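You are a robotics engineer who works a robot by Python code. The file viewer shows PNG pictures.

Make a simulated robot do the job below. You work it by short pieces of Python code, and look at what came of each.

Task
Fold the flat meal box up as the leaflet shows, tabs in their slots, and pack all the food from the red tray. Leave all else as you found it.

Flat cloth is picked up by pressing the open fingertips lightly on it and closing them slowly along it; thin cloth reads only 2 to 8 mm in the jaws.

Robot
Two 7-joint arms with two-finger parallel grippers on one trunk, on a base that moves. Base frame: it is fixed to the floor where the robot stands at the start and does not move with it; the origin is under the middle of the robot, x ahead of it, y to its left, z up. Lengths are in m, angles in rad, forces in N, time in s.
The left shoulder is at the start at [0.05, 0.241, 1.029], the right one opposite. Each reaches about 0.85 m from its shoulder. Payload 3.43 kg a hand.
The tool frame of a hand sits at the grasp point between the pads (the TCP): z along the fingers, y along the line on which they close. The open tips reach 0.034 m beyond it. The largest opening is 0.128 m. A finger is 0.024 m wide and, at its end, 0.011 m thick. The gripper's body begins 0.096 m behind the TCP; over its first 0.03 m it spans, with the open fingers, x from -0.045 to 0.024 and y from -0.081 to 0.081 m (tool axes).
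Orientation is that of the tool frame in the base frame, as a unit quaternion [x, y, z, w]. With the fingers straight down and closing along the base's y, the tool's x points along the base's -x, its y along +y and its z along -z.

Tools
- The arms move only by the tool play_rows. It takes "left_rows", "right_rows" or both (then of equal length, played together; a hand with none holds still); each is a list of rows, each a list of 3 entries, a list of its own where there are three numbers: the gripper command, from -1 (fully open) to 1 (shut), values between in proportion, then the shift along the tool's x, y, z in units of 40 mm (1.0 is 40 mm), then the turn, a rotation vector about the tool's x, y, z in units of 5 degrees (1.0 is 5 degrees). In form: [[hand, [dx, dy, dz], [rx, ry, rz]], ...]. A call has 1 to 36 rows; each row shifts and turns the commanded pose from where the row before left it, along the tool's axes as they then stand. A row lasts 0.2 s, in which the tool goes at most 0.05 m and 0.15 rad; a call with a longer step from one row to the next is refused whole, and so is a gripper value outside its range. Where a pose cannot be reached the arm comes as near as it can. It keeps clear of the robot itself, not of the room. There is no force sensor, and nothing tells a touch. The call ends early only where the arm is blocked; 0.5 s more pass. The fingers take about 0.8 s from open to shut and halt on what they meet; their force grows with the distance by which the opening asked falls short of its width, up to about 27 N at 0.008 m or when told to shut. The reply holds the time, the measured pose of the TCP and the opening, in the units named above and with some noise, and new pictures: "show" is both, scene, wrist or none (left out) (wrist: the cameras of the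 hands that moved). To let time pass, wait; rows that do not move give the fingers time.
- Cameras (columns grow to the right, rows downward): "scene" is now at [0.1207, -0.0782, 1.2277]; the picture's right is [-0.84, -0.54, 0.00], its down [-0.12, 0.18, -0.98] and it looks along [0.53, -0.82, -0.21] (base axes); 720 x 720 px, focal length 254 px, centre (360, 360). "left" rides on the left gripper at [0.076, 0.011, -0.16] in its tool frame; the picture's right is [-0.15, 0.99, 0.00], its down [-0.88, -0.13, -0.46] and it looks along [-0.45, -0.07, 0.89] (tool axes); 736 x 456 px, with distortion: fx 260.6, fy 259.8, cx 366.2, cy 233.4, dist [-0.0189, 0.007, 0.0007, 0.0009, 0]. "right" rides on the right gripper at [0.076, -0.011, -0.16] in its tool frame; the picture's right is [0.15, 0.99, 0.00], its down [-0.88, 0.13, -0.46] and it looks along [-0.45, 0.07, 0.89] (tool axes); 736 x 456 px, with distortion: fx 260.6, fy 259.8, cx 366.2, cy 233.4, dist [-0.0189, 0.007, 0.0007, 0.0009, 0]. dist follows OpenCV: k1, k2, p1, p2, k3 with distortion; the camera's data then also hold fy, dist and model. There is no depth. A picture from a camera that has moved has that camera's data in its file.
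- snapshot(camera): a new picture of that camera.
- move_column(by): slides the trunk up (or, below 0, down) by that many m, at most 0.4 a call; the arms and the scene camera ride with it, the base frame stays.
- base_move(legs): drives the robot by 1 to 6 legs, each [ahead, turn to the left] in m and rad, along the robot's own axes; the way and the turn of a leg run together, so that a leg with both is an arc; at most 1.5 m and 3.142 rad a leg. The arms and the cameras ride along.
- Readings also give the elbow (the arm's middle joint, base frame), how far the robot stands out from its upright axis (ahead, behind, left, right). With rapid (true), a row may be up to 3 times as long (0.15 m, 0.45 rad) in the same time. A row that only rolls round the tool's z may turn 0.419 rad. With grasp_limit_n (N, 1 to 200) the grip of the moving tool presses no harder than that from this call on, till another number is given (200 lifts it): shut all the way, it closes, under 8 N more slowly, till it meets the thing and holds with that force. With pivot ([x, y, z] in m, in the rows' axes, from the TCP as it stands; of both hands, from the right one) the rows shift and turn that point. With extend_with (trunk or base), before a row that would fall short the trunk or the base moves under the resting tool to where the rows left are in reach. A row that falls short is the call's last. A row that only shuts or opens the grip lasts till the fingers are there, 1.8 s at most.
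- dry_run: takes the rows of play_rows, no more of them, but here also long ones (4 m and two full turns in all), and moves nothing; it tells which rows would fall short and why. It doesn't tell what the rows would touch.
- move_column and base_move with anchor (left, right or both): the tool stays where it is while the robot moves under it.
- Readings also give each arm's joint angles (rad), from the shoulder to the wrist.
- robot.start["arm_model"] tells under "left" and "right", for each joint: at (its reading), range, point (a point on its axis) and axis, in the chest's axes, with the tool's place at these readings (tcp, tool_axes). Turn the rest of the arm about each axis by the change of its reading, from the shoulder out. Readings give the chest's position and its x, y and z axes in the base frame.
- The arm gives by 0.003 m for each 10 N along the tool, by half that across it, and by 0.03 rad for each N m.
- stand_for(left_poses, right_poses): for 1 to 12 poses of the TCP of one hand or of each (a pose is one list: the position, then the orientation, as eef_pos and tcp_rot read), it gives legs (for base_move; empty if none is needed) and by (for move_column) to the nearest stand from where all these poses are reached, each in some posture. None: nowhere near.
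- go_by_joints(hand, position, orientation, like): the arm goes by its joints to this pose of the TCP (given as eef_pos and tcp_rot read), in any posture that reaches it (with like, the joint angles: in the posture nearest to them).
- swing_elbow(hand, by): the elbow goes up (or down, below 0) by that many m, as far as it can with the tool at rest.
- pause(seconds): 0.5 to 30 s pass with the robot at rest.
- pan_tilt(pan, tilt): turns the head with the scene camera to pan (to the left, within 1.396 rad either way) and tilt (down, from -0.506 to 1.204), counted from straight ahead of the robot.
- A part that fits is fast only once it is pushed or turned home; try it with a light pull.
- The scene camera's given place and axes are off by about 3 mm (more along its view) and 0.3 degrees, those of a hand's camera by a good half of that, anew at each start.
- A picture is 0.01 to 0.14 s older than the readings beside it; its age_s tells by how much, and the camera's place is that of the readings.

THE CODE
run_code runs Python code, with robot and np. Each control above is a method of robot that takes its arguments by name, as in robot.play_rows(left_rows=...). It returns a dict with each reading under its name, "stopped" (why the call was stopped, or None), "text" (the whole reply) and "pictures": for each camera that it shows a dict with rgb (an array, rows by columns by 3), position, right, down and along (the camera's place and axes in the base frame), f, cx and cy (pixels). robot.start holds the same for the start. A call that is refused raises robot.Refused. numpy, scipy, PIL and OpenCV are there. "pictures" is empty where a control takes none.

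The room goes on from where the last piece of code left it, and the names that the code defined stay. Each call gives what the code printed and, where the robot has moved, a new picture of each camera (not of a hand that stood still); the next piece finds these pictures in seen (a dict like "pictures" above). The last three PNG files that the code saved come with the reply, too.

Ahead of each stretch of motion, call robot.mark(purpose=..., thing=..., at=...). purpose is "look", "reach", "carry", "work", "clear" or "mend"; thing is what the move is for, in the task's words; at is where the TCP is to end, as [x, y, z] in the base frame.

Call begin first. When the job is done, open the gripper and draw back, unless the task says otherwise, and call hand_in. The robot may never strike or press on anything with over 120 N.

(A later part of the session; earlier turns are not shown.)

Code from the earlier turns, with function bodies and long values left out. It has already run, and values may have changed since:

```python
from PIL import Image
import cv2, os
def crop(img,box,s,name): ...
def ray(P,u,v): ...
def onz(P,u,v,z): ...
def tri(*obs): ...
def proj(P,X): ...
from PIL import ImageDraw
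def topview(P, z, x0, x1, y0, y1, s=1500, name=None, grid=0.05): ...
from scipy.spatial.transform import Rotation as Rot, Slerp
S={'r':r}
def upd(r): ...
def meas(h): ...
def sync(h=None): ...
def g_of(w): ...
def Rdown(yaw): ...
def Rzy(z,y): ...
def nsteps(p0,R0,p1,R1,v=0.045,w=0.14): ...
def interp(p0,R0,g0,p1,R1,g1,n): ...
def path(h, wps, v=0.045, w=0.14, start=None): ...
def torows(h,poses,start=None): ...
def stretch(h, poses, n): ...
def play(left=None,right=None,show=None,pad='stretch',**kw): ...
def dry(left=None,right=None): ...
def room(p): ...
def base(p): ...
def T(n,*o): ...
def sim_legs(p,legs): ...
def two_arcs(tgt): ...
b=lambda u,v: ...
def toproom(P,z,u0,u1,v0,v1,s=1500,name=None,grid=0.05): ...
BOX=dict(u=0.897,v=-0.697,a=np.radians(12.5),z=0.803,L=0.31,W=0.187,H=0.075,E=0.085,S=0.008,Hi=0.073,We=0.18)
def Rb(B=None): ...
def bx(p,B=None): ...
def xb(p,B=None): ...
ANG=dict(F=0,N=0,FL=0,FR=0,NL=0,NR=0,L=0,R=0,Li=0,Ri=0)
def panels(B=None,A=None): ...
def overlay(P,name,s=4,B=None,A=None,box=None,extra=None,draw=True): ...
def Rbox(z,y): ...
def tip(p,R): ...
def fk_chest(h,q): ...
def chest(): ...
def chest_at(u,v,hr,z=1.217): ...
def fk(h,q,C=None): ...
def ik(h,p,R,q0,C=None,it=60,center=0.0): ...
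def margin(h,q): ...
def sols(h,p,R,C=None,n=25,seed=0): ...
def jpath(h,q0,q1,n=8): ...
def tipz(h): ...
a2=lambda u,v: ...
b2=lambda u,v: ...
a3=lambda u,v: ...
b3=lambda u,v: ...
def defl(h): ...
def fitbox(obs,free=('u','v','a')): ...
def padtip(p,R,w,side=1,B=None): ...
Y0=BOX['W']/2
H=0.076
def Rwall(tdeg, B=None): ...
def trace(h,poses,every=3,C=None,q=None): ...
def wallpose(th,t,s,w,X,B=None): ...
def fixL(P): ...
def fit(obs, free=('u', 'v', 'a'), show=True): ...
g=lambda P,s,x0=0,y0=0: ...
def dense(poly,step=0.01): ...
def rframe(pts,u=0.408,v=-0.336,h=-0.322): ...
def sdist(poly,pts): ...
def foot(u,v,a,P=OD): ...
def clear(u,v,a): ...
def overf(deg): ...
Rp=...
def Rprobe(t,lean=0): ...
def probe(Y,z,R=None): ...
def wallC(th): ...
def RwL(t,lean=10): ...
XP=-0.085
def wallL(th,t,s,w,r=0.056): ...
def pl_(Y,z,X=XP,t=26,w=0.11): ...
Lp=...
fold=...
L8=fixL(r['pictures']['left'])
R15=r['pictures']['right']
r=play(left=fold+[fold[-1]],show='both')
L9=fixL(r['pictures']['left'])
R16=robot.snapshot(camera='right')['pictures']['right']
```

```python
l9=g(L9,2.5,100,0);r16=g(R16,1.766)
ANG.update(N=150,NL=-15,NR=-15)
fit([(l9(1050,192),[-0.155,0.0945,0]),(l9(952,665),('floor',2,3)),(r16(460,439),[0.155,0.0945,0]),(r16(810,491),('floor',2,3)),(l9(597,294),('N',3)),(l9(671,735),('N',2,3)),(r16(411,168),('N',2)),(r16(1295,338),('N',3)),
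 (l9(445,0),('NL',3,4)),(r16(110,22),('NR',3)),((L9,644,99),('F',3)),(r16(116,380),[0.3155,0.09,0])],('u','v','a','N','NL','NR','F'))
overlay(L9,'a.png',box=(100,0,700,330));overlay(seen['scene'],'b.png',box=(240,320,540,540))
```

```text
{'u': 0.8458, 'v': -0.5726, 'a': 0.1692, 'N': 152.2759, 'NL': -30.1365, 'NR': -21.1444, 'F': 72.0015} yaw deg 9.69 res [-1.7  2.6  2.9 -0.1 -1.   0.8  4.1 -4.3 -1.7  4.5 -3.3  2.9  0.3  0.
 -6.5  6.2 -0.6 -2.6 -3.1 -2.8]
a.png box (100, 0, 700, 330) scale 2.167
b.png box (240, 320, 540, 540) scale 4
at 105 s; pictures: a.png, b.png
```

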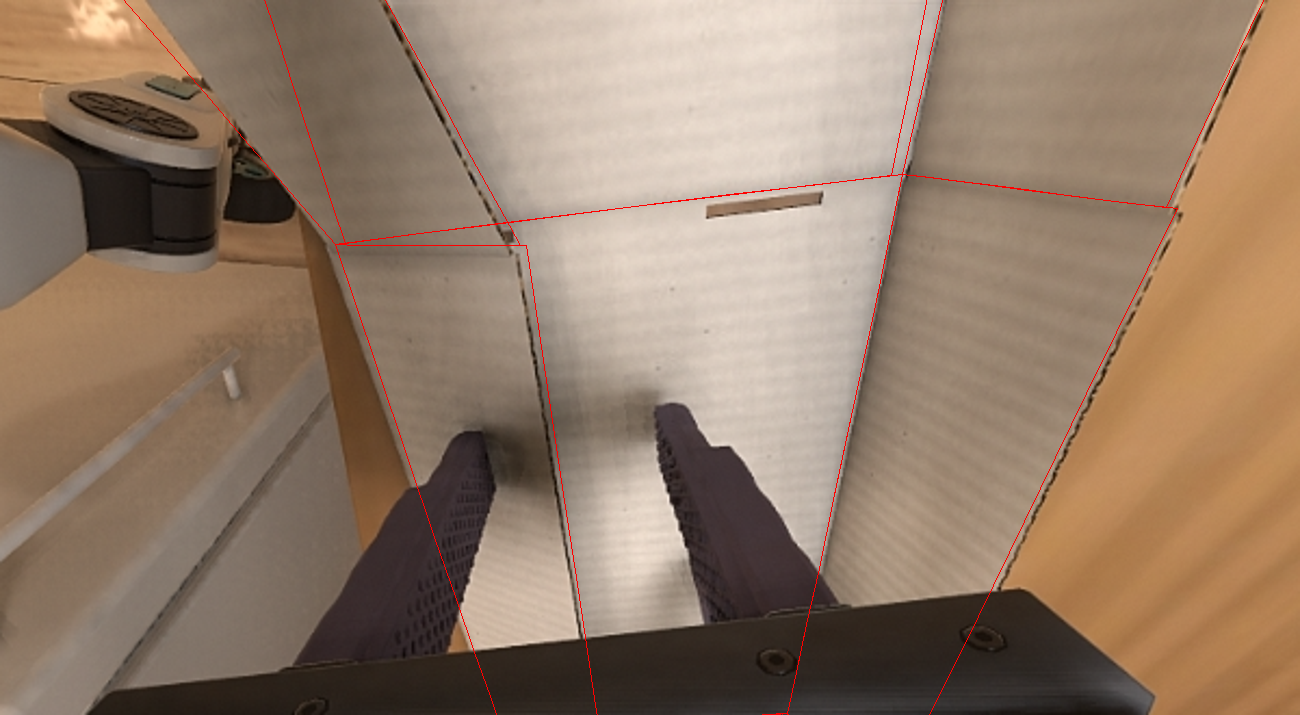

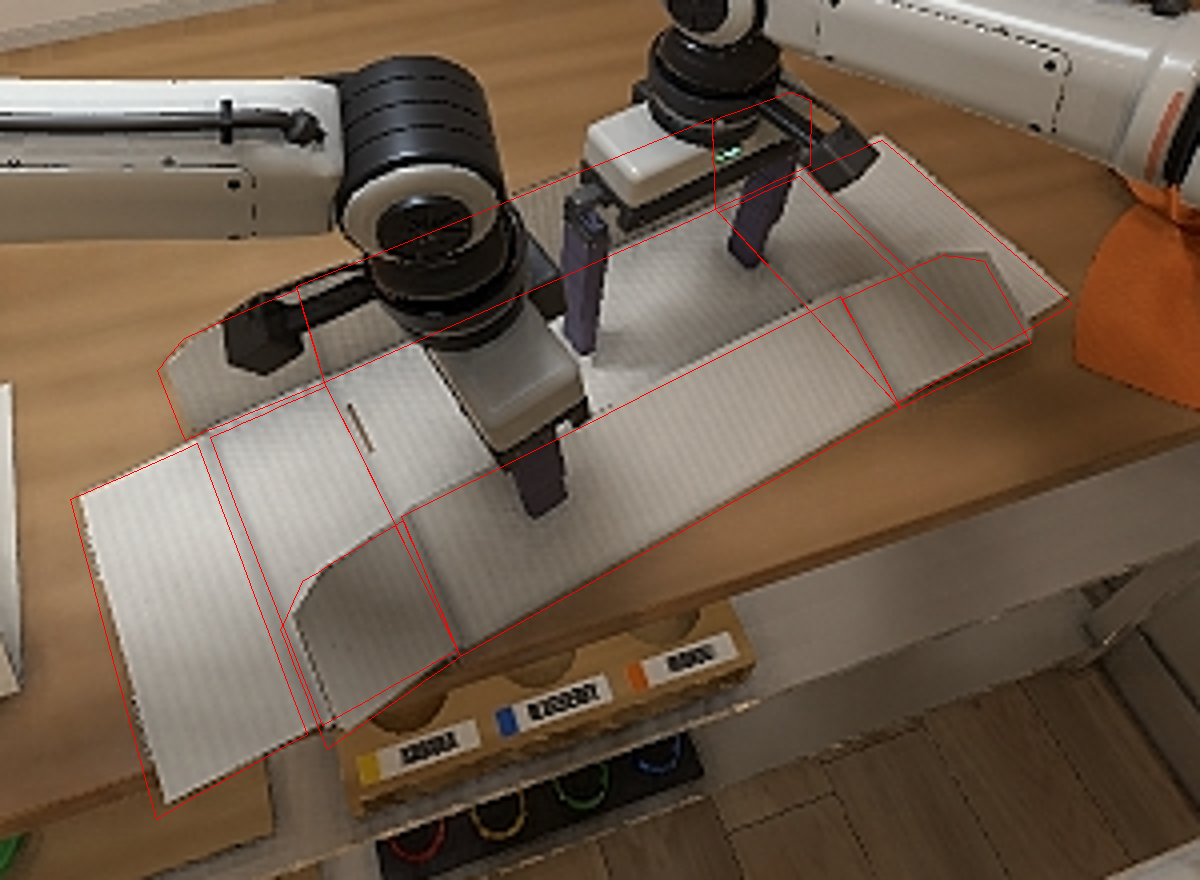

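```python
bk=[wallL(*a) for a in[(148,0,0,.06),(132,0,0,.06),(114,0,0,.06),(96,0,0,.06)]]
pz=padtip([XP-0.01,-0.125,0.075],RwL(0),0.06,side=-1)
bk+=path('left',[(pz,None,None,0.03),(tip([-0.17,-0.115,0.105],RwL(0)),None,g_of(0.04),0.035)],start=bk[-1])
dry(left=bk)
robot.mark(purpose="clear", thing="second long wall of the meal box", at=bk[-1][0].tolist())
r=play(left=bk,show='both')
L10=fixL(r['pictures']['left']);R17=robot.snapshot(camera='right')['pictures']['right'];P22=r['pictures']['scene']
ANG.update(N=75,NL=0,NR=0)
overlay(L10,'a.png',box=(100,0,700,330));overlay(R17,'b.png',box=(0,0,736,400));overlay(P22,'c.png',box=(240,320,540,540))
```

```text
left every row is in reach
left at [ 0.651  -0.4968  0.9398] err [ 0.8 -0.4 -0.2] mm [-0.1 -0.1  0.3] deg w 0.0393 q [1.447, 0.428, -1.634, 2.236, 1.293, -1.421, 0.749]
a.png box (100, 0, 700, 330) scale 2.167
b.png box (0, 0, 736, 400) scale 1.766
c.png box (240, 320, 540, 540) scale 4
at 109 s; pictures: scene, left, a.png, b.png, c.png
```

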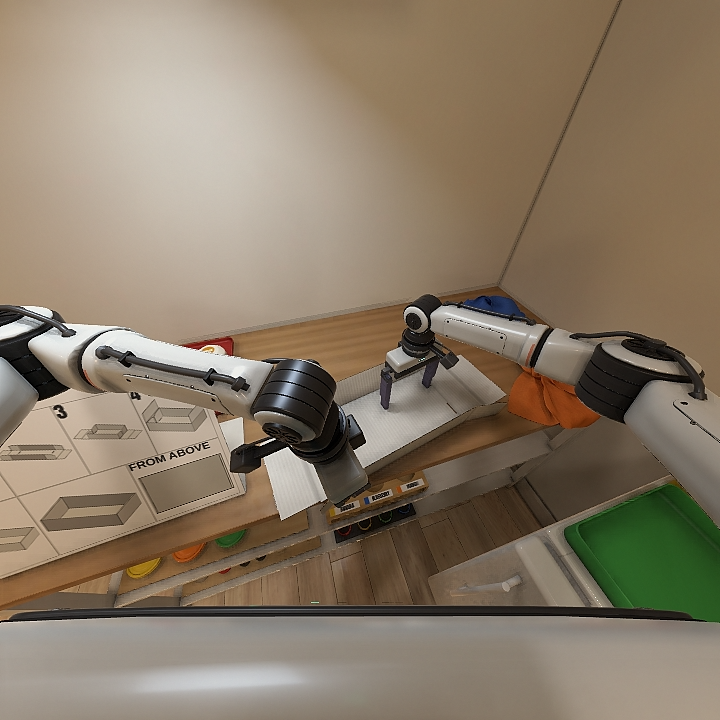

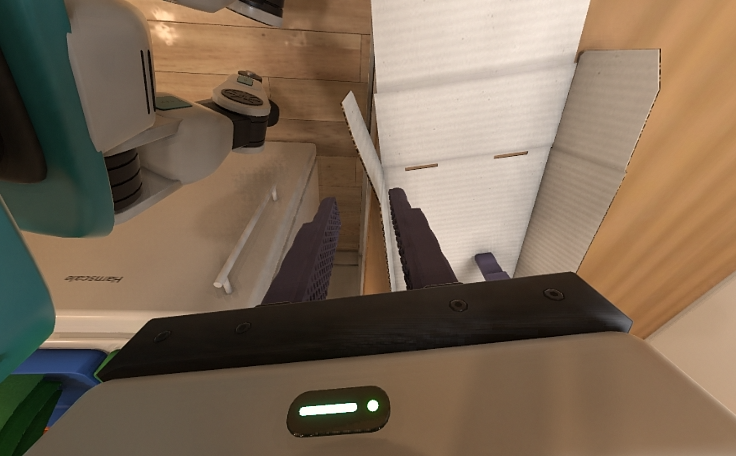

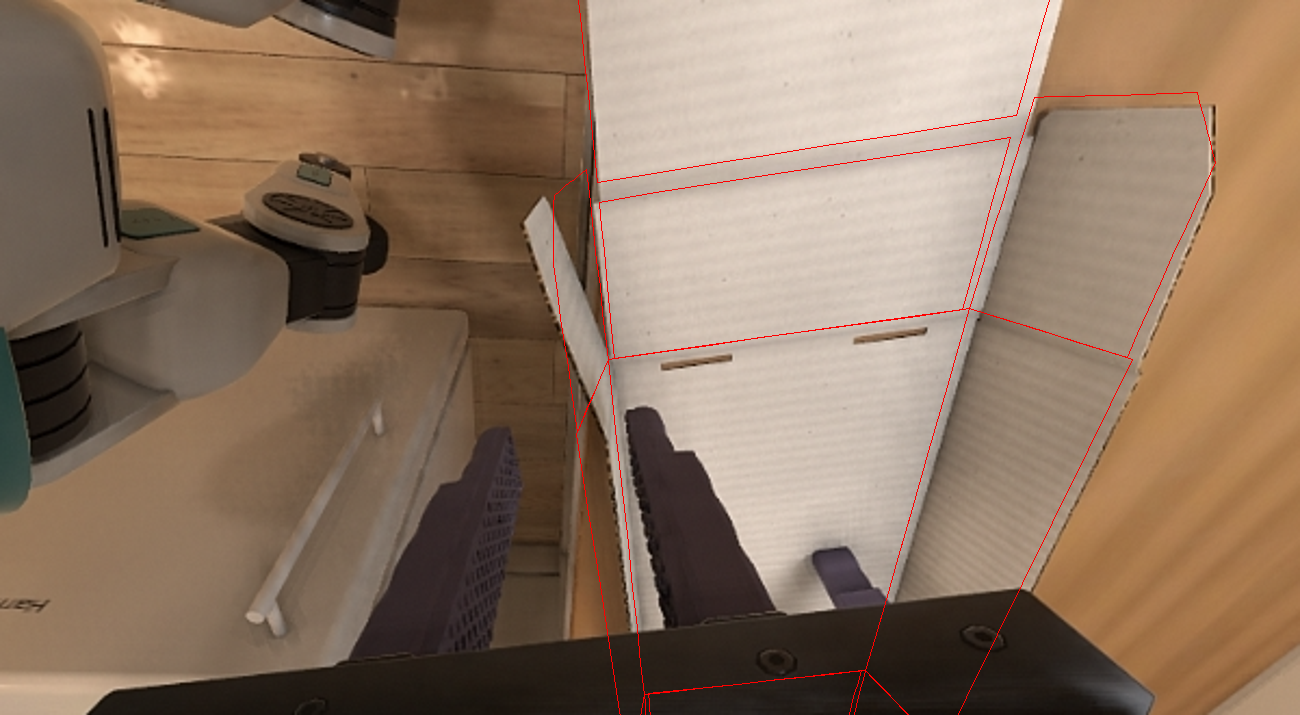

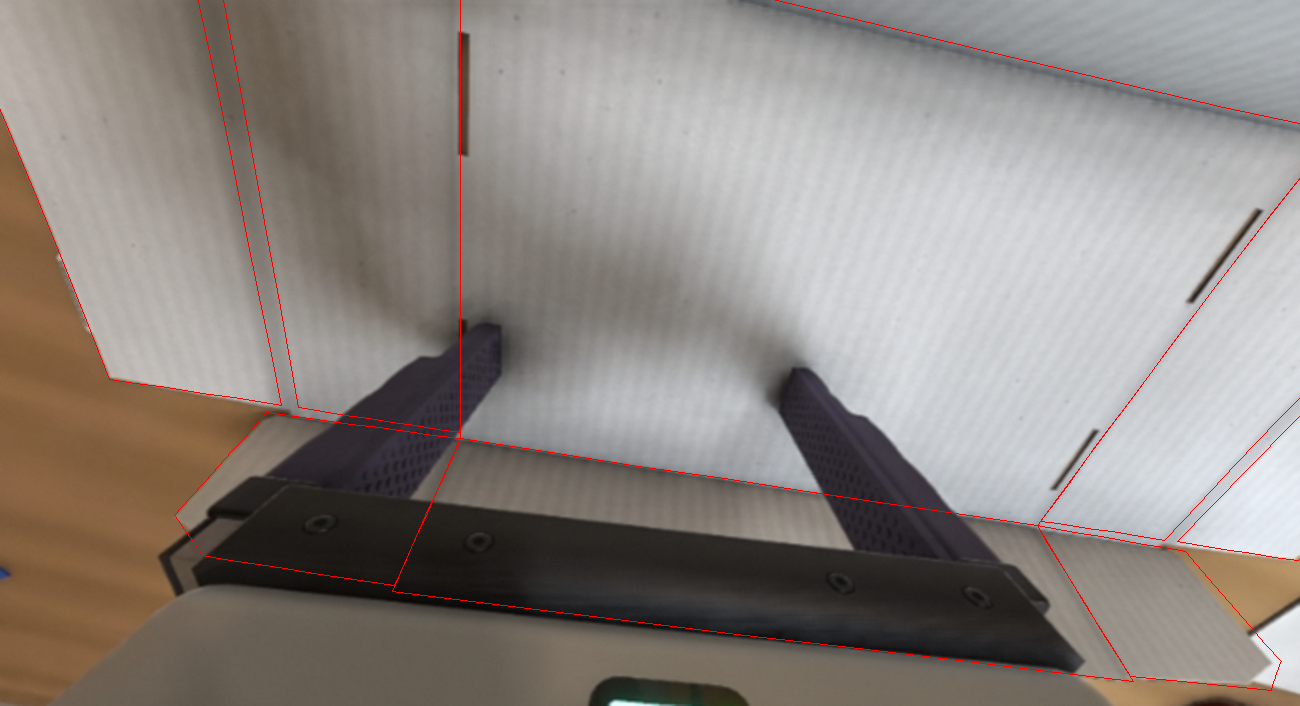

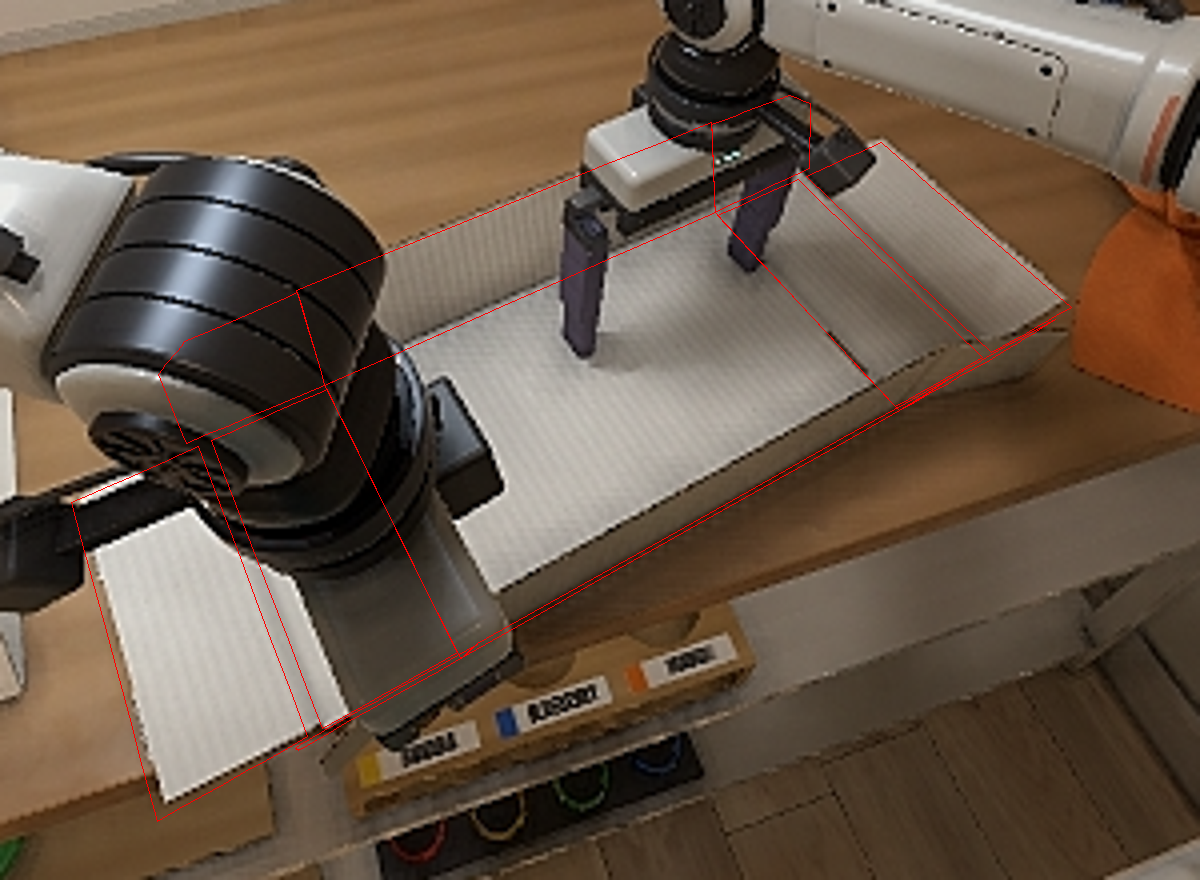

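```python
l10=g(L10,2.167,100,0);r17=g(R17,1.766)
ANG.update(N=82,NL=-13,NR=-13)
fit([(l10(978,319),[-0.155,0.0945,0]),(r17(460,439),[0.155,0.0945,0]),(r17(810,491),('floor',2,3)),(r17(740,0),('floor',0,1)),(r17(1300,130),('floor',0,1)),(l10(1140,373),('F',3)),(l10(631,630),('N',2,3)),(l10(604,435),('N',2,3)),(l10(524,222),('NL',3)),(r17(110,379),[0.3155,0.09,0])],('u','v','a','N','NL','F'))
def earpose(side,end,phi,lam,r=0.056,zt=0.02,lean=10,R=None):
    # side +1 far / -1 near ; end -1 left / +1 right
    a=np.radians(lam);d=np.array([0,side*np.cos(a),np.sin(a)]);n=np.array([0,-side*np.sin(a),np.cos(a)]);f=np.radians(phi);X=np.array([end,0,0.])
    e=X*np.cos(f)+n*np.sin(f);out=X*np.sin(f)-n*np.cos(f)
    h=0.012*abs(np.sin(f))+0.013*abs(np.cos(f))+0.001
    P=np.array([end*0.155,side*0.0945,0])+zt*d+r*e+h*out
    if R is None: R=Rb()*Rzy(-d,np.array([0,np.sin(a),-side*np.cos(a)])*(-end))*Rot.from_euler('y',-np.radians(lean))
    return (tip(P,R),R,1.0)
e0=earpose(-1,-1,-26,84)
print(Rb().inv().apply(e0[1].apply([0,0,1])),Rb().inv().apply(e0[1].apply([1,0,0])))
Lp=path('left',[(e0[0]+[0,0,0.06]+Rb().apply([0,-0.008,0]),e0[1],1.0,0.03),(e0[0],None,None,0.03)])
sw=[earpose(-1,-1,f,84) for f in(-14,-2,12,28,46,65,85,104,120,133,140,140)]
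dry(left=Lp+sw);trace('left',Lp+sw);print([xb(p[0]) for p in sw[::3]])
```

```text
{'u': 0.8478, 'v': -0.5672, 'a': 0.143, 'N': 77.9471, 'NL': -15.4133, 'F': 78.3115} yaw deg 8.19 res [ 4.2 -8.4  2.7  0.  -3.2 -1.5  3.9 -1.7 -7.4  4.9  1.3  4.8 12.2 -0.3
 -5.7]
[ 0.17364818  0.10294044 -0.97941287] [-0.98480775  0.01815118 -0.17269691]
left every row is in reach
0 [ 1.43  0.41 -1.7   2.32  1.19 -1.45  0.84] 0.0 (0.19, 4) elb [ 0.84 -0.12  1.18] wr [ 0.67 -0.36  1.16]
3 [ 1.33  0.4  -1.86  2.34  0.94 -1.43  0.9 ] 0.0 (0.18, 4) elb [ 0.83 -0.12  1.14] wr [ 0.65 -0.35  1.1 ]
6 [ 1.33  0.51 -1.9   2.31  0.9  -1.35  0.81] 0.0 (0.2, 4) elb [ 0.83 -0.09  1.14] wr [ 0.67 -0.33  1.08]
9 [ 1.38  0.59 -1.88  2.24  0.99 -1.27  0.66] 0.0 (0.27, 4) elb [ 0.83 -0.06  1.16] wr [ 0.72 -0.33  1.09]
12 [ 1.41  0.48 -1.83  2.03  1.1  -1.24  0.55] 0.0 (0.48, 4) elb [ 0.84 -0.1   1.17] wr [ 0.75 -0.38  1.09]
15 [ 1.4   0.37 -1.82  1.94  1.12 -1.25  0.56] 0.0001 (0.57, 4) elb [ 0.84 -0.13  1.16] wr [ 0.75 -0.41  1.09]
16 [ 1.4   0.37 -1.82  1.94  1.12 -1.25  0.56] 0.0001 (0.57, 4) elb [ 0.84 -0.13  1.16] wr [ 0.75 -0.41  1.09]
[array([-0.2112, -0.1295,  0.0501]), array([-0.2189, -0.0898,  0.0543]), array([-0.1798, -0.0458,  0.0589]), array([-0.1363, -0.0467,  0.0588])]
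at 109 s; pictures: scene
```

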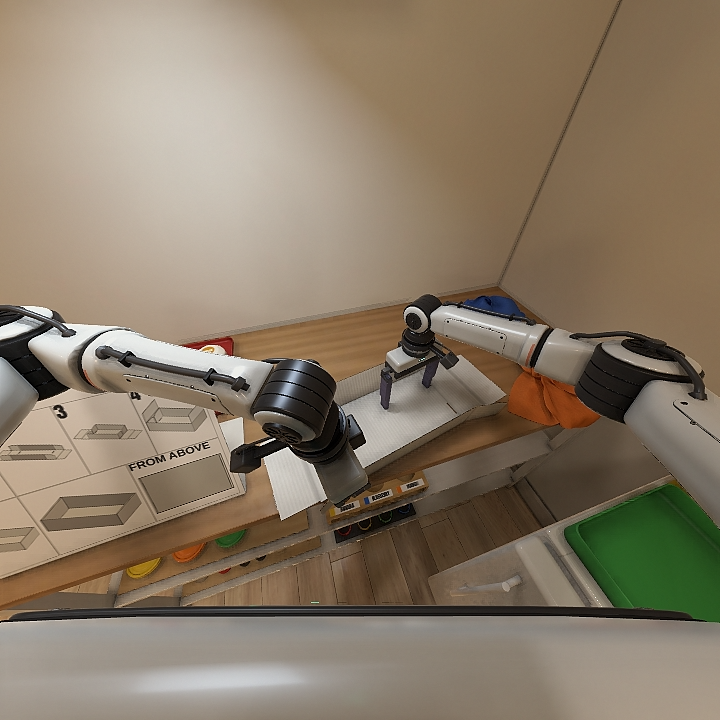

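```python
SL=lambda e,y:[e*0.152,y,0]
fit([(r17(464,33),SL(1,-0.067)),(r17(464,155),SL(1,-0.030)),(r17(1259,210),SL(-1,-0.067)),(r17(1190,302),SL(-1,-0.030)),(r17(1096,431),SL(-1,0.030)),(r17(1054,489),SL(-1,0.067)),(r17(110,379),[0.3155,0.09,0])],('u','v','a','z'))
zfit=BOX['z'];BOX['z']=0.8015
fit([(r17(464,33),SL(1,-0.067)),(r17(464,155),SL(1,-0.030)),(r17(1259,210),SL(-1,-0.067)),(r17(1190,302),SL(-1,-0.030)),(r17(1096,431),SL(-1,0.030)),(r17(1054,489),SL(-1,0.067)),(r17(110,379),[0.3155,0.09,0])],('u','v','a'))
for uv in((662,367),(732,357),(854,341),(927,330),(978,319)): print(xb(onz(*l10(*uv),0.8015)))
fit([(l10(1140,373),('F',3)),(l10(631,630),('N',2,3)),(l10(604,435),('N',2,3)),(l10(524,222),('NL',2))],('N','NL','F'))
overlay(L10,'a.png',box=(100,0,700,330))
```

```text
{'u': 0.8466, 'v': -0.5741, 'a': 0.1679, 'z': 0.8003} yaw deg 9.62 res [ 0.6  0.8  0.1  1.2 -0.5  1.1 -1.   1.6  2.2 -3.3  1.  -1.8 -2.1 -0.9]
{'u': 0.8469, 'v': -0.5742, 'a': 0.1678} yaw deg 9.61 res [-0.5  0.7 -0.9  1.5  1.1  1.6  0.2  2.4  3.  -2.4  1.6 -0.8 -3.9 -0.1]
[-0.1476 -0.0664  0.    ]
[-0.1477 -0.029   0.    ]
[-0.1473  0.0352  0.    ]
[-0.1479  0.0729  0.    ]
[-0.1501  0.0984  0.    ]
{'N': 84.1192, 'NL': -15.1322, 'F': 70.833} yaw deg 9.61 res [-1.8 -5.   0.5 -1.4 -1.4 -3.1]
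a.png box (100, 0, 700, 330) scale 2.167
at 109 s; pictures: a.png
```

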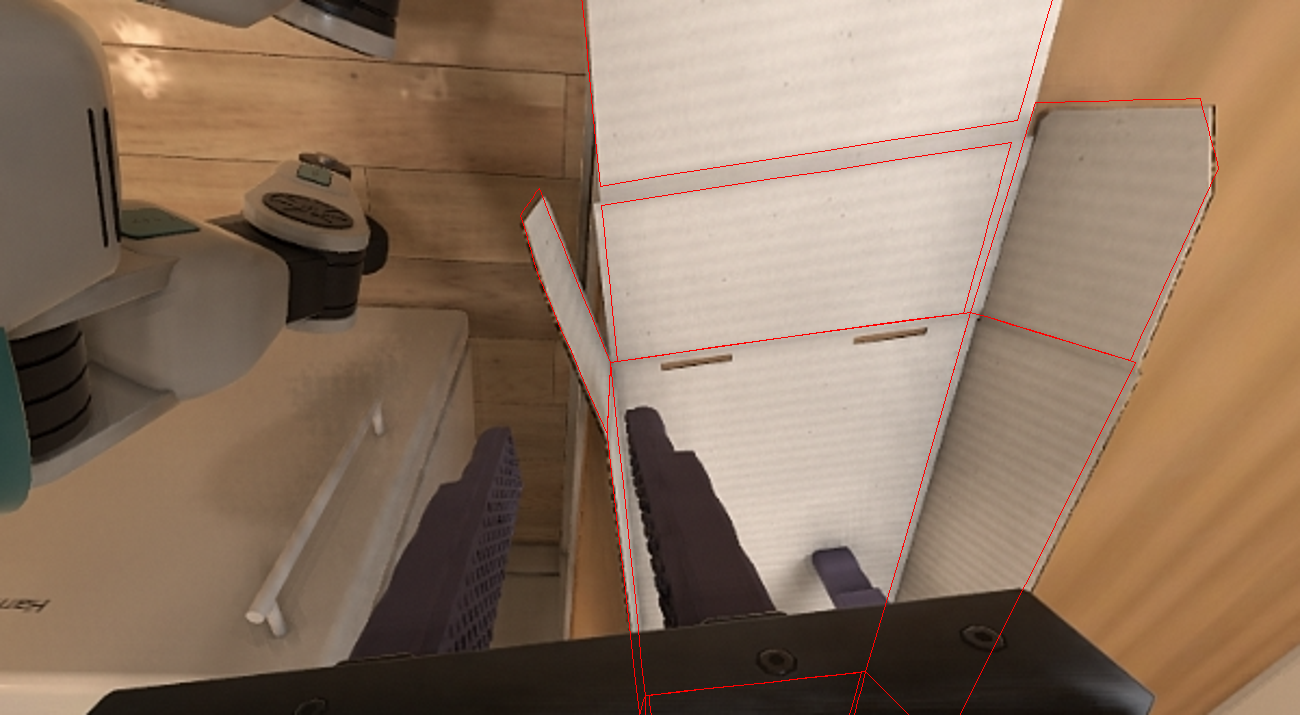

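```python
def shiftbox(dX,dY):
    p=room(bx([dX,dY,0]));BOX.update(u=float(p[0]),v=float(p[1]))
shiftbox(0.002,0.002)
e0=earpose(-1,-1,-28,84)
Lp=path('left',[(e0[0]+[0,0,0.06]+Rb().apply([0,-0.008,0]),e0[1],1.0,0.03),(e0[0],None,None,0.03)])
sw=[earpose(-1,-1,f,84) for f in(-14,-2,12,28,46,65,85,104,120,133,140)]
robot.mark(purpose="work", thing="near left ear of the meal box", at=sw[-1][0].tolist())
r=play(left=Lp+sw,show='both')
L11=fixL(r['pictures']['left']);P23=r['pictures']['scene']
ANG.update(NL=140)
overlay(L11,'a.png',box=(100,0,700,330));overlay(P23,'c.png',box=(240,320,540,540))
```

```text
left at [ 0.7214 -0.5399  0.8585] err [ 0.7  2.5 -1.4] mm [ 0.  -0.  -0.1] deg w 0.0002 q [1.405, 0.335, -1.819, 1.915, 1.127, -1.253, 0.588]
a.png box (100, 0, 700, 330) scale 2.167
c.png box (240, 320, 540, 540) scale 4
at 112 s; pictures: scene, left, a.png, c.png
```

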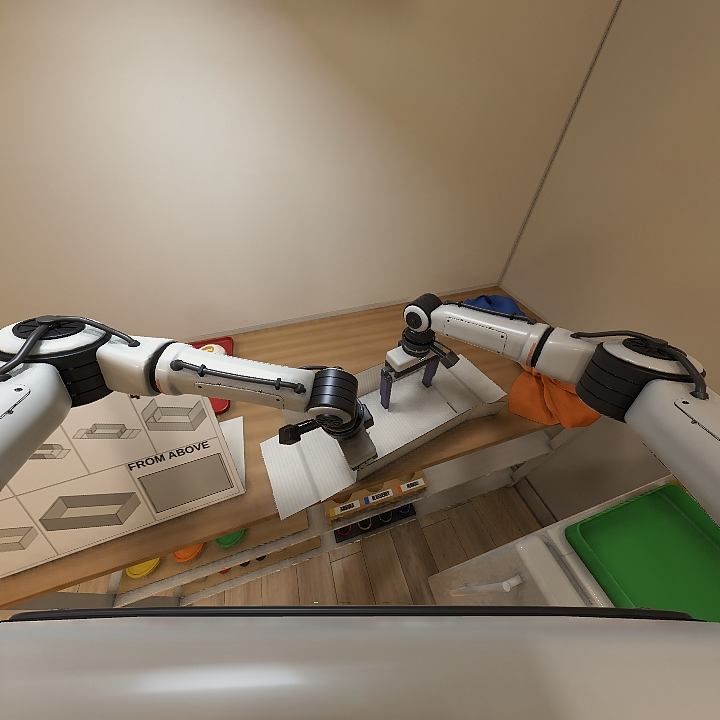

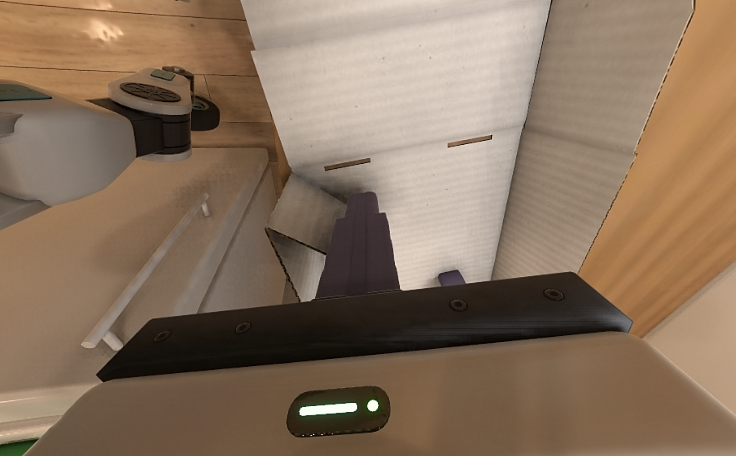

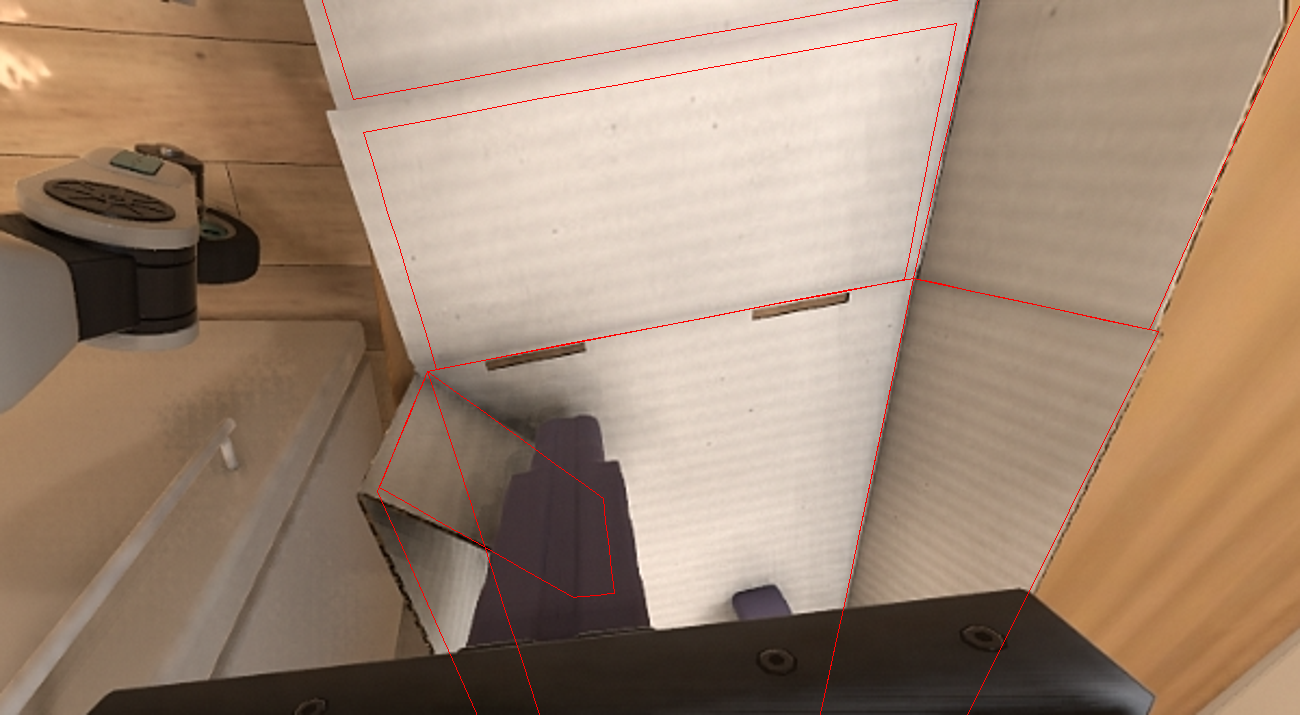

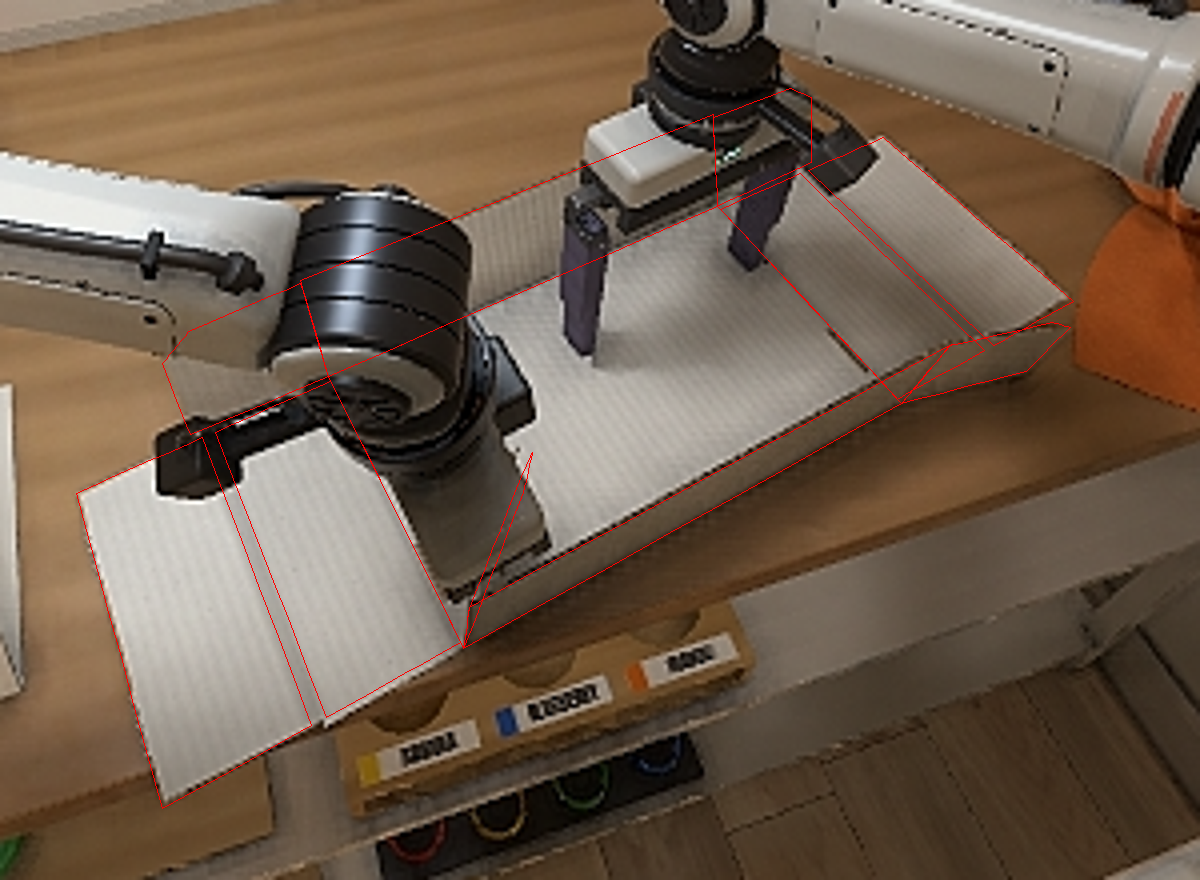

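```python
def earpose2(side,end,phi,lam,Rloc,r=0.055,zt=0.035):
    a=np.radians(lam);d=np.array([0,side*np.cos(a),np.sin(a)]);n=np.array([0,-side*np.sin(a),np.cos(a)]);f=np.radians(phi);X=np.array([end,0,0.])
    e=X*np.cos(f)+n*np.sin(f);out=X*np.sin(f)-n*np.cos(f);o=np.array([end*0.155,side*0.0945,0])
    Q=o+r*e+0.055*d;top=(o+r*e+0.074*d)[2]
    zd=Rloc.apply([0,0,1]);P=Q+zd*(zt-Q[2])/zd[2]
    Ltop=(top-zt)/-zd[2]
    S_=[(x,y,0) for x in(-.012,.012) for y in(-.009,.009)]+[(x,y*(0.017 if Ltop>0.035 else 0.011),-Ltop) for x in(-.012,.012) for y in(-1,1)]
    m=min((P+Rloc.apply(s)-o)@out for s in S_)-0.001
    oh=out*[1,1,0];P=P-oh*m/(oh@out)
    R=Rb()*Rloc;return (tip(P,R),R,1.0)
def RlocX(t=0,lean=0): # closing along X, camera toward the robot; t>0: top toward -X; lean>0: top toward +Y
    t=np.radians(t);return Rzy([np.sin(t),0,-np.cos(t)],[-np.cos(t),0,-np.sin(t)])*Rot.from_euler('y',np.radians(lean))
print(RlocX(10,0).apply([0,0,1]),RlocX(0,10).apply([0,0,1]),RlocX().apply([1,0,0]))
# leaflet as points, for clearance checks
LF=np.array([[0.79+0.15*s,v,0.80+0.265*s] for s in np.linspace(0,1,16) for v in np.linspace(-0.22,0.21,23)]+[[u,-0.217,0.80+0.25*s*(0.975-u)/0.035*0] for u in np.linspace(0.79,0.975,8) for s in(0,)])
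def segd(P,a,b):
    t=np.clip((P-a)@(b-a)/((b-a)@(b-a)),0,1);return np.linalg.norm(P-a-t[:,None]*(b-a),axis=1).min()
def leafclear(h,poses,C=None,q=None,P=None):
    P=LF if P is None else P
    q=S['r'][h+'_joint angles'] if q is None else q;out=[]
    for p,R,g in poses:
        q,e,pts=ik(h,p,R,q,C);pr=room(pts);T_=lambda x:room(p+R.apply(x))
        out.append((segd(P,pr[1],pr[3])-0.06,segd(P,pr[3],pr[5])-0.055,segd(P,pr[5],T_([0,0,-0.13]))-0.05,segd(P,T_([-0.01,-0.06,-0.12]),T_([-0.01,0.06,-0.12]))-0.042,segd(P,T_([0.04,0,-0.17]),T_([0.08,0,-0.165]))-0.03,min(segd(P,T_([0,s*(0.008+0.032*(1-g)),0.03]),T_([0,s*(0.008+0.032*(1-g)),-0.1])) for s in(-1,1))-0.015))
    out=np.array(out);print('clear upper,fore,wrist,body,cam,fingers',out.min(0).round(3),'at rows',out.argmin(0))
rel=[earpose(-1,-1,f,84,zt=z) for f,z in((124,0.028),(104,0.04),(86,0.058))]
f0=earpose2(1,-1,-14,71,RlocX(-10))
Rm=rel[-1][1]*Rot.from_rotvec((rel[-1][1].inv()*f0[1]).as_rotvec()*0.15)
Lp=rel+path('left',[(tip([-0.185,-0.03,0.105],Rm),Rm,1.0),(f0[0]+[0,0,0.07],f0[1],None),(f0[0],None,None,0.035)],start=rel[-1],w=0.148)
sw=[earpose2(1,-1,f,lam,RlocX(t)) for f,lam,t in((0,71,-10),(15,73,-8),(32,75,-5),(50,76,-2),(70,75,0),(90,73,2),(108,71,4),(123,69,5),(135,68,5),(141,68,5))]
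dry(left=Lp+sw);trace('left',Lp+sw,4);leafclear('left',Lp+sw);print(len(Lp+sw),[xb(p[0]) for p in sw[::3]])
```

```text
[ 1.73648178e-01 -1.38777878e-17 -9.84807753e-01] [ 0.         -0.17364818 -0.98480775] [ 0. -1.  0.]
left every row is in reach
0 [ 1.42  0.38 -1.81  1.96  1.14 -1.26  0.58] 0.0 (0.55, 4) elb [ 0.84 -0.13  1.17] wr [ 0.75 -0.4   1.1 ]
4 [ 1.56  0.51 -1.71  2.13  1.31 -1.42  0.79] 0.0 (0.39, 4) elb [ 0.84 -0.09  1.21] wr [ 0.75 -0.37  1.17]
8 [ 1.56  0.5  -1.7   1.87  1.41 -1.5   1.06] 0.0 (0.51, 6) elb [ 0.84 -0.09  1.21] wr [ 0.83 -0.39  1.17]
12 [ 1.56  0.45 -1.69  1.51  1.51 -1.58  1.29] 0.0 (0.43, 6) elb [ 0.84 -0.11  1.21] wr [ 0.92 -0.4   1.17]
16 [ 1.43  0.37 -1.72  1.22  1.48 -1.51  1.36] 0.0 (0.5, 6) elb [ 0.84 -0.13  1.17] wr [ 0.97 -0.4   1.1 ]
20 [ 1.41  0.54 -1.7   1.62  1.42 -1.4   1.59] 0.0 (0.6, 6) elb [ 0.83 -0.08  1.17] wr [ 0.9  -0.36  1.11]
24 [ 1.38  0.44 -1.66  1.58  1.38 -1.31  1.66] 0.0001 (0.69, 6) elb [ 0.84 -0.11  1.16] wr [ 0.88 -0.4   1.11]
26 [ 1.38  0.39 -1.66  1.51  1.39 -1.32  1.64] 0.0001 (0.69, 6) elb [ 0.84 -0.13  1.16] wr [ 0.89 -0.42  1.11]
clear upper,fore,wrist,body,cam,fingers [0.079 0.037 0.089 0.037 0.125 0.11 ] at rows [26 18 19 19 19 18]
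27 [array([-0.2071,  0.1327,  0.0685]), array([-0.2096,  0.0828,  0.069 ]), array([-0.1559,  0.0574,  0.0689]), array([-0.1299,  0.0633,  0.0689])]
at 112 s; pictures: scene
```

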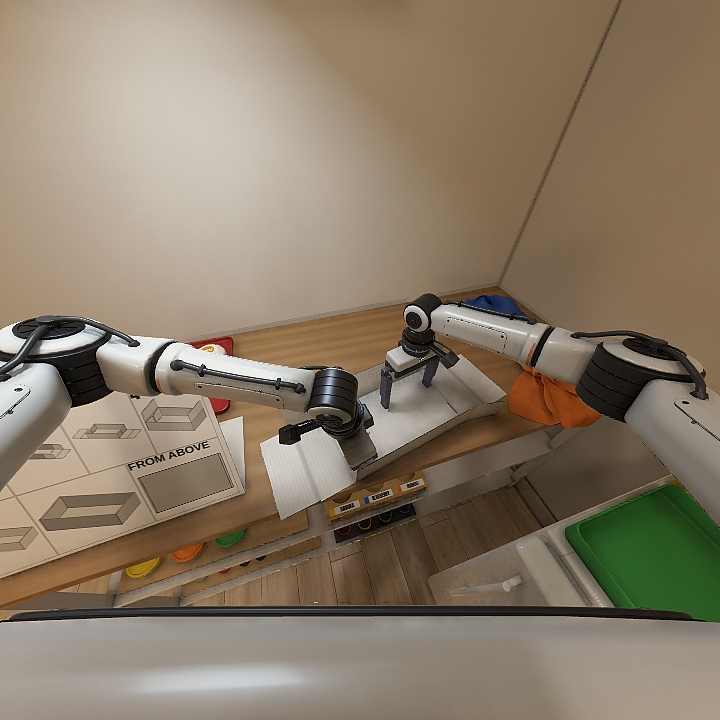

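```python
robot.mark(purpose="work", thing="far left ear of the meal box", at=sw[-1][0].tolist())
r=play(left=Lp+sw,show='both')
L12=fixL(r['pictures']['left']);P24=r['pictures']['scene'];R18=robot.snapshot(camera='right')['pictures']['right']
ANG.update(NL=75,FL=140)
overlay(L12,'a.png',box=(0,0,736,400));overlay(R18,'b.png',box=(336,0,736,400));overlay(P24,'c.png',box=(240,320,540,540))
```

```text
left at [ 0.8339 -0.5363  0.8694] err [ 0.1  0.1 -1. ] mm [ 0.4 -0.1  0.2] deg w 0.0002 q [1.368, 0.38, -1.646, 1.501, 1.388, -1.328, 1.637]
a.png box (0, 0, 736, 400) scale 1.766
b.png box (336, 0, 736, 400) scale 2.5
c.png box (240, 320, 540, 540) scale 4
at 118 s; pictures: scene, left, a.png, b.png, c.png
```

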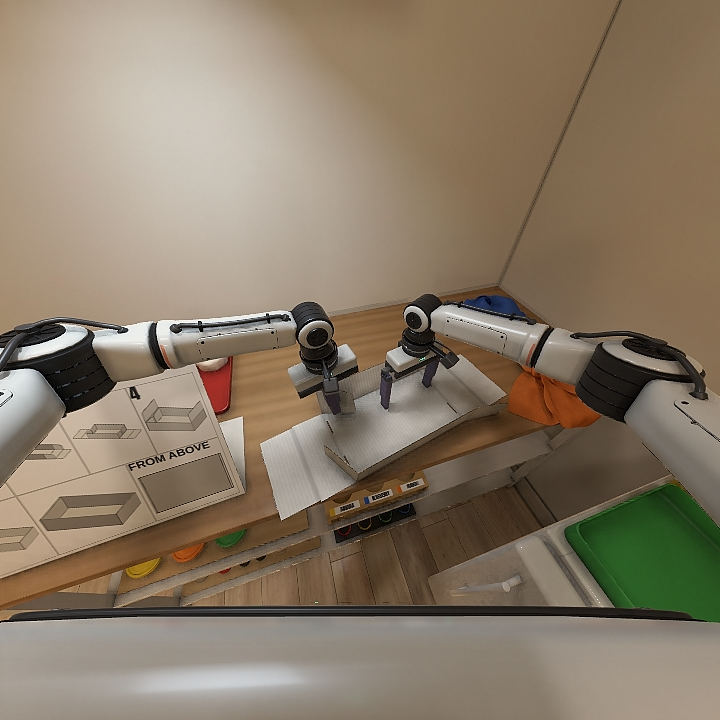

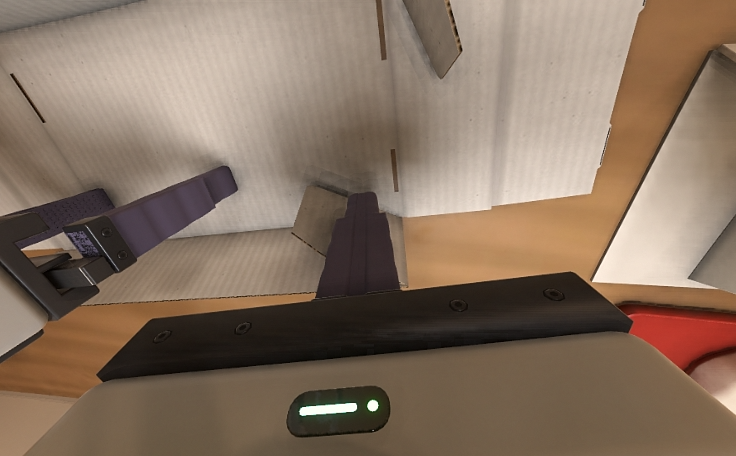

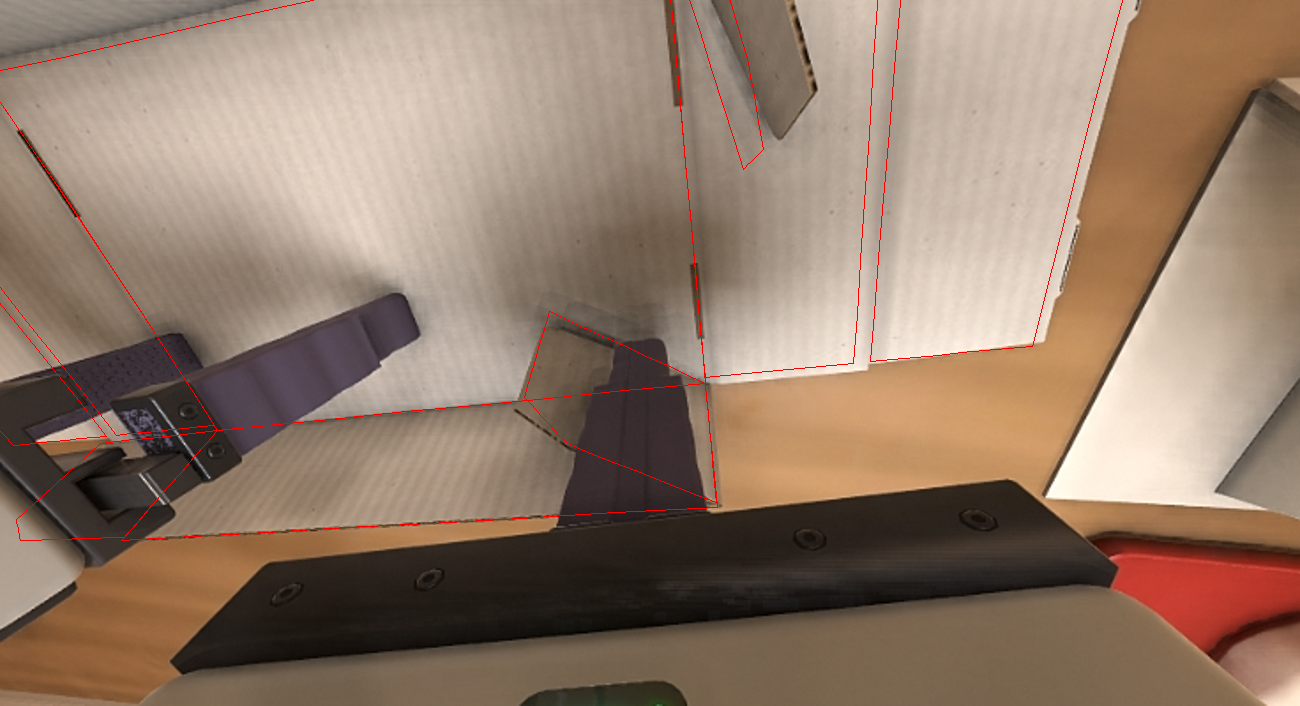

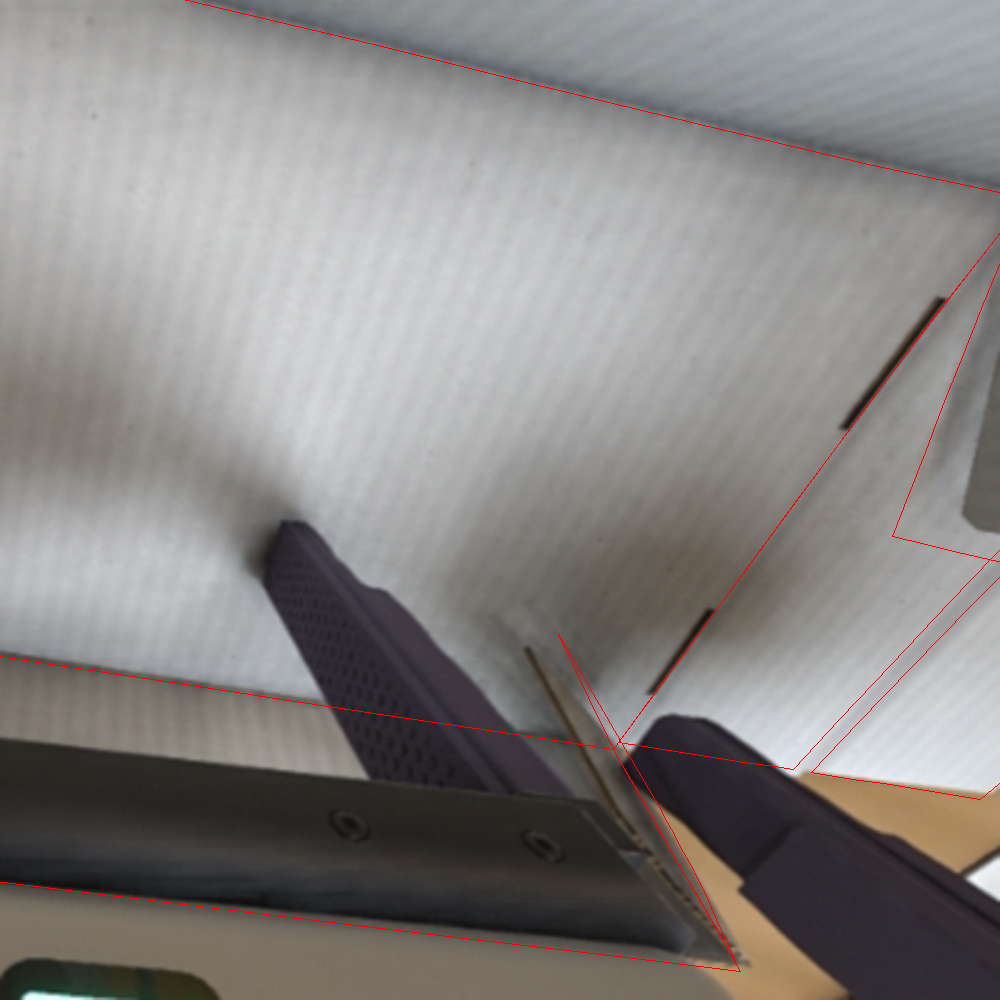

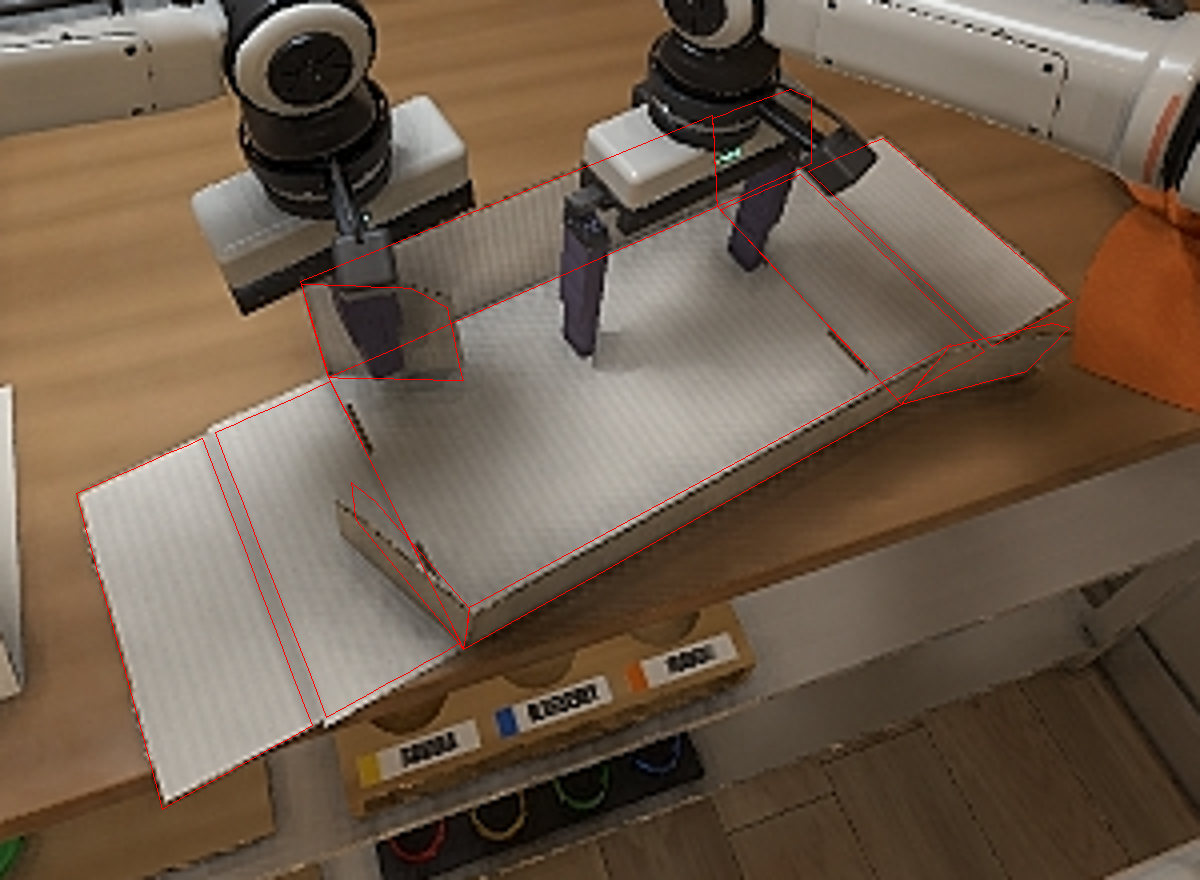

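```python
def topbox(P,z,X0,X1,Y0_,Y1,s=3000,name=None,grid=0.02):
    xs=np.arange(X0,X1,1/s);ys=np.arange(Y1,Y0_,-1/s);X,Y=np.meshgrid(xs,ys)
    uv=proj(P,bx(np.stack([X.ravel(),Y.ravel(),np.full(X.size,z)],1))).reshape(X.shape+(2,)).astype('float32')
    im=Image.fromarray(cv2.remap(np.asarray(P['rgb']).astype('uint8'),uv[...,0]-0.5,uv[...,1]-0.5,cv2.INTER_CUBIC));d=ImageDraw.Draw(im)
    for y in np.arange(np.ceil(Y0_/grid)*grid,Y1,grid):
        d.text((2,(Y1-y)*s-5),'%.2f'%y,fill=(255,255,0))
        for x in np.arange(np.ceil(X0/grid)*grid,X1,grid):
            u,v=(x-X0)*s,(Y1-y)*s;d.line([u-3,v,u+3,v],fill=(255,0,0));d.line([u,v-3,u,v+3],fill=(255,0,0))
    for x in np.arange(np.ceil(X0/grid)*grid,X1,grid): d.text(((x-X0)*s-12,2),'%.2f'%x,fill=(255,255,0))
    if name: im.save(name)
    return im
topbox(P24,-0.002,-0.42,-0.05,-0.16,0.02,3000,'a.png');topbox(L10,-0.002,-0.42,-0.05,-0.16,0.02,3000,'b.png');topbox(L11,-0.002,-0.42,-0.05,-0.16,0.02,3000,'c.png')
```

```text
at 118 s; pictures: a.png, b.png, c.png
```

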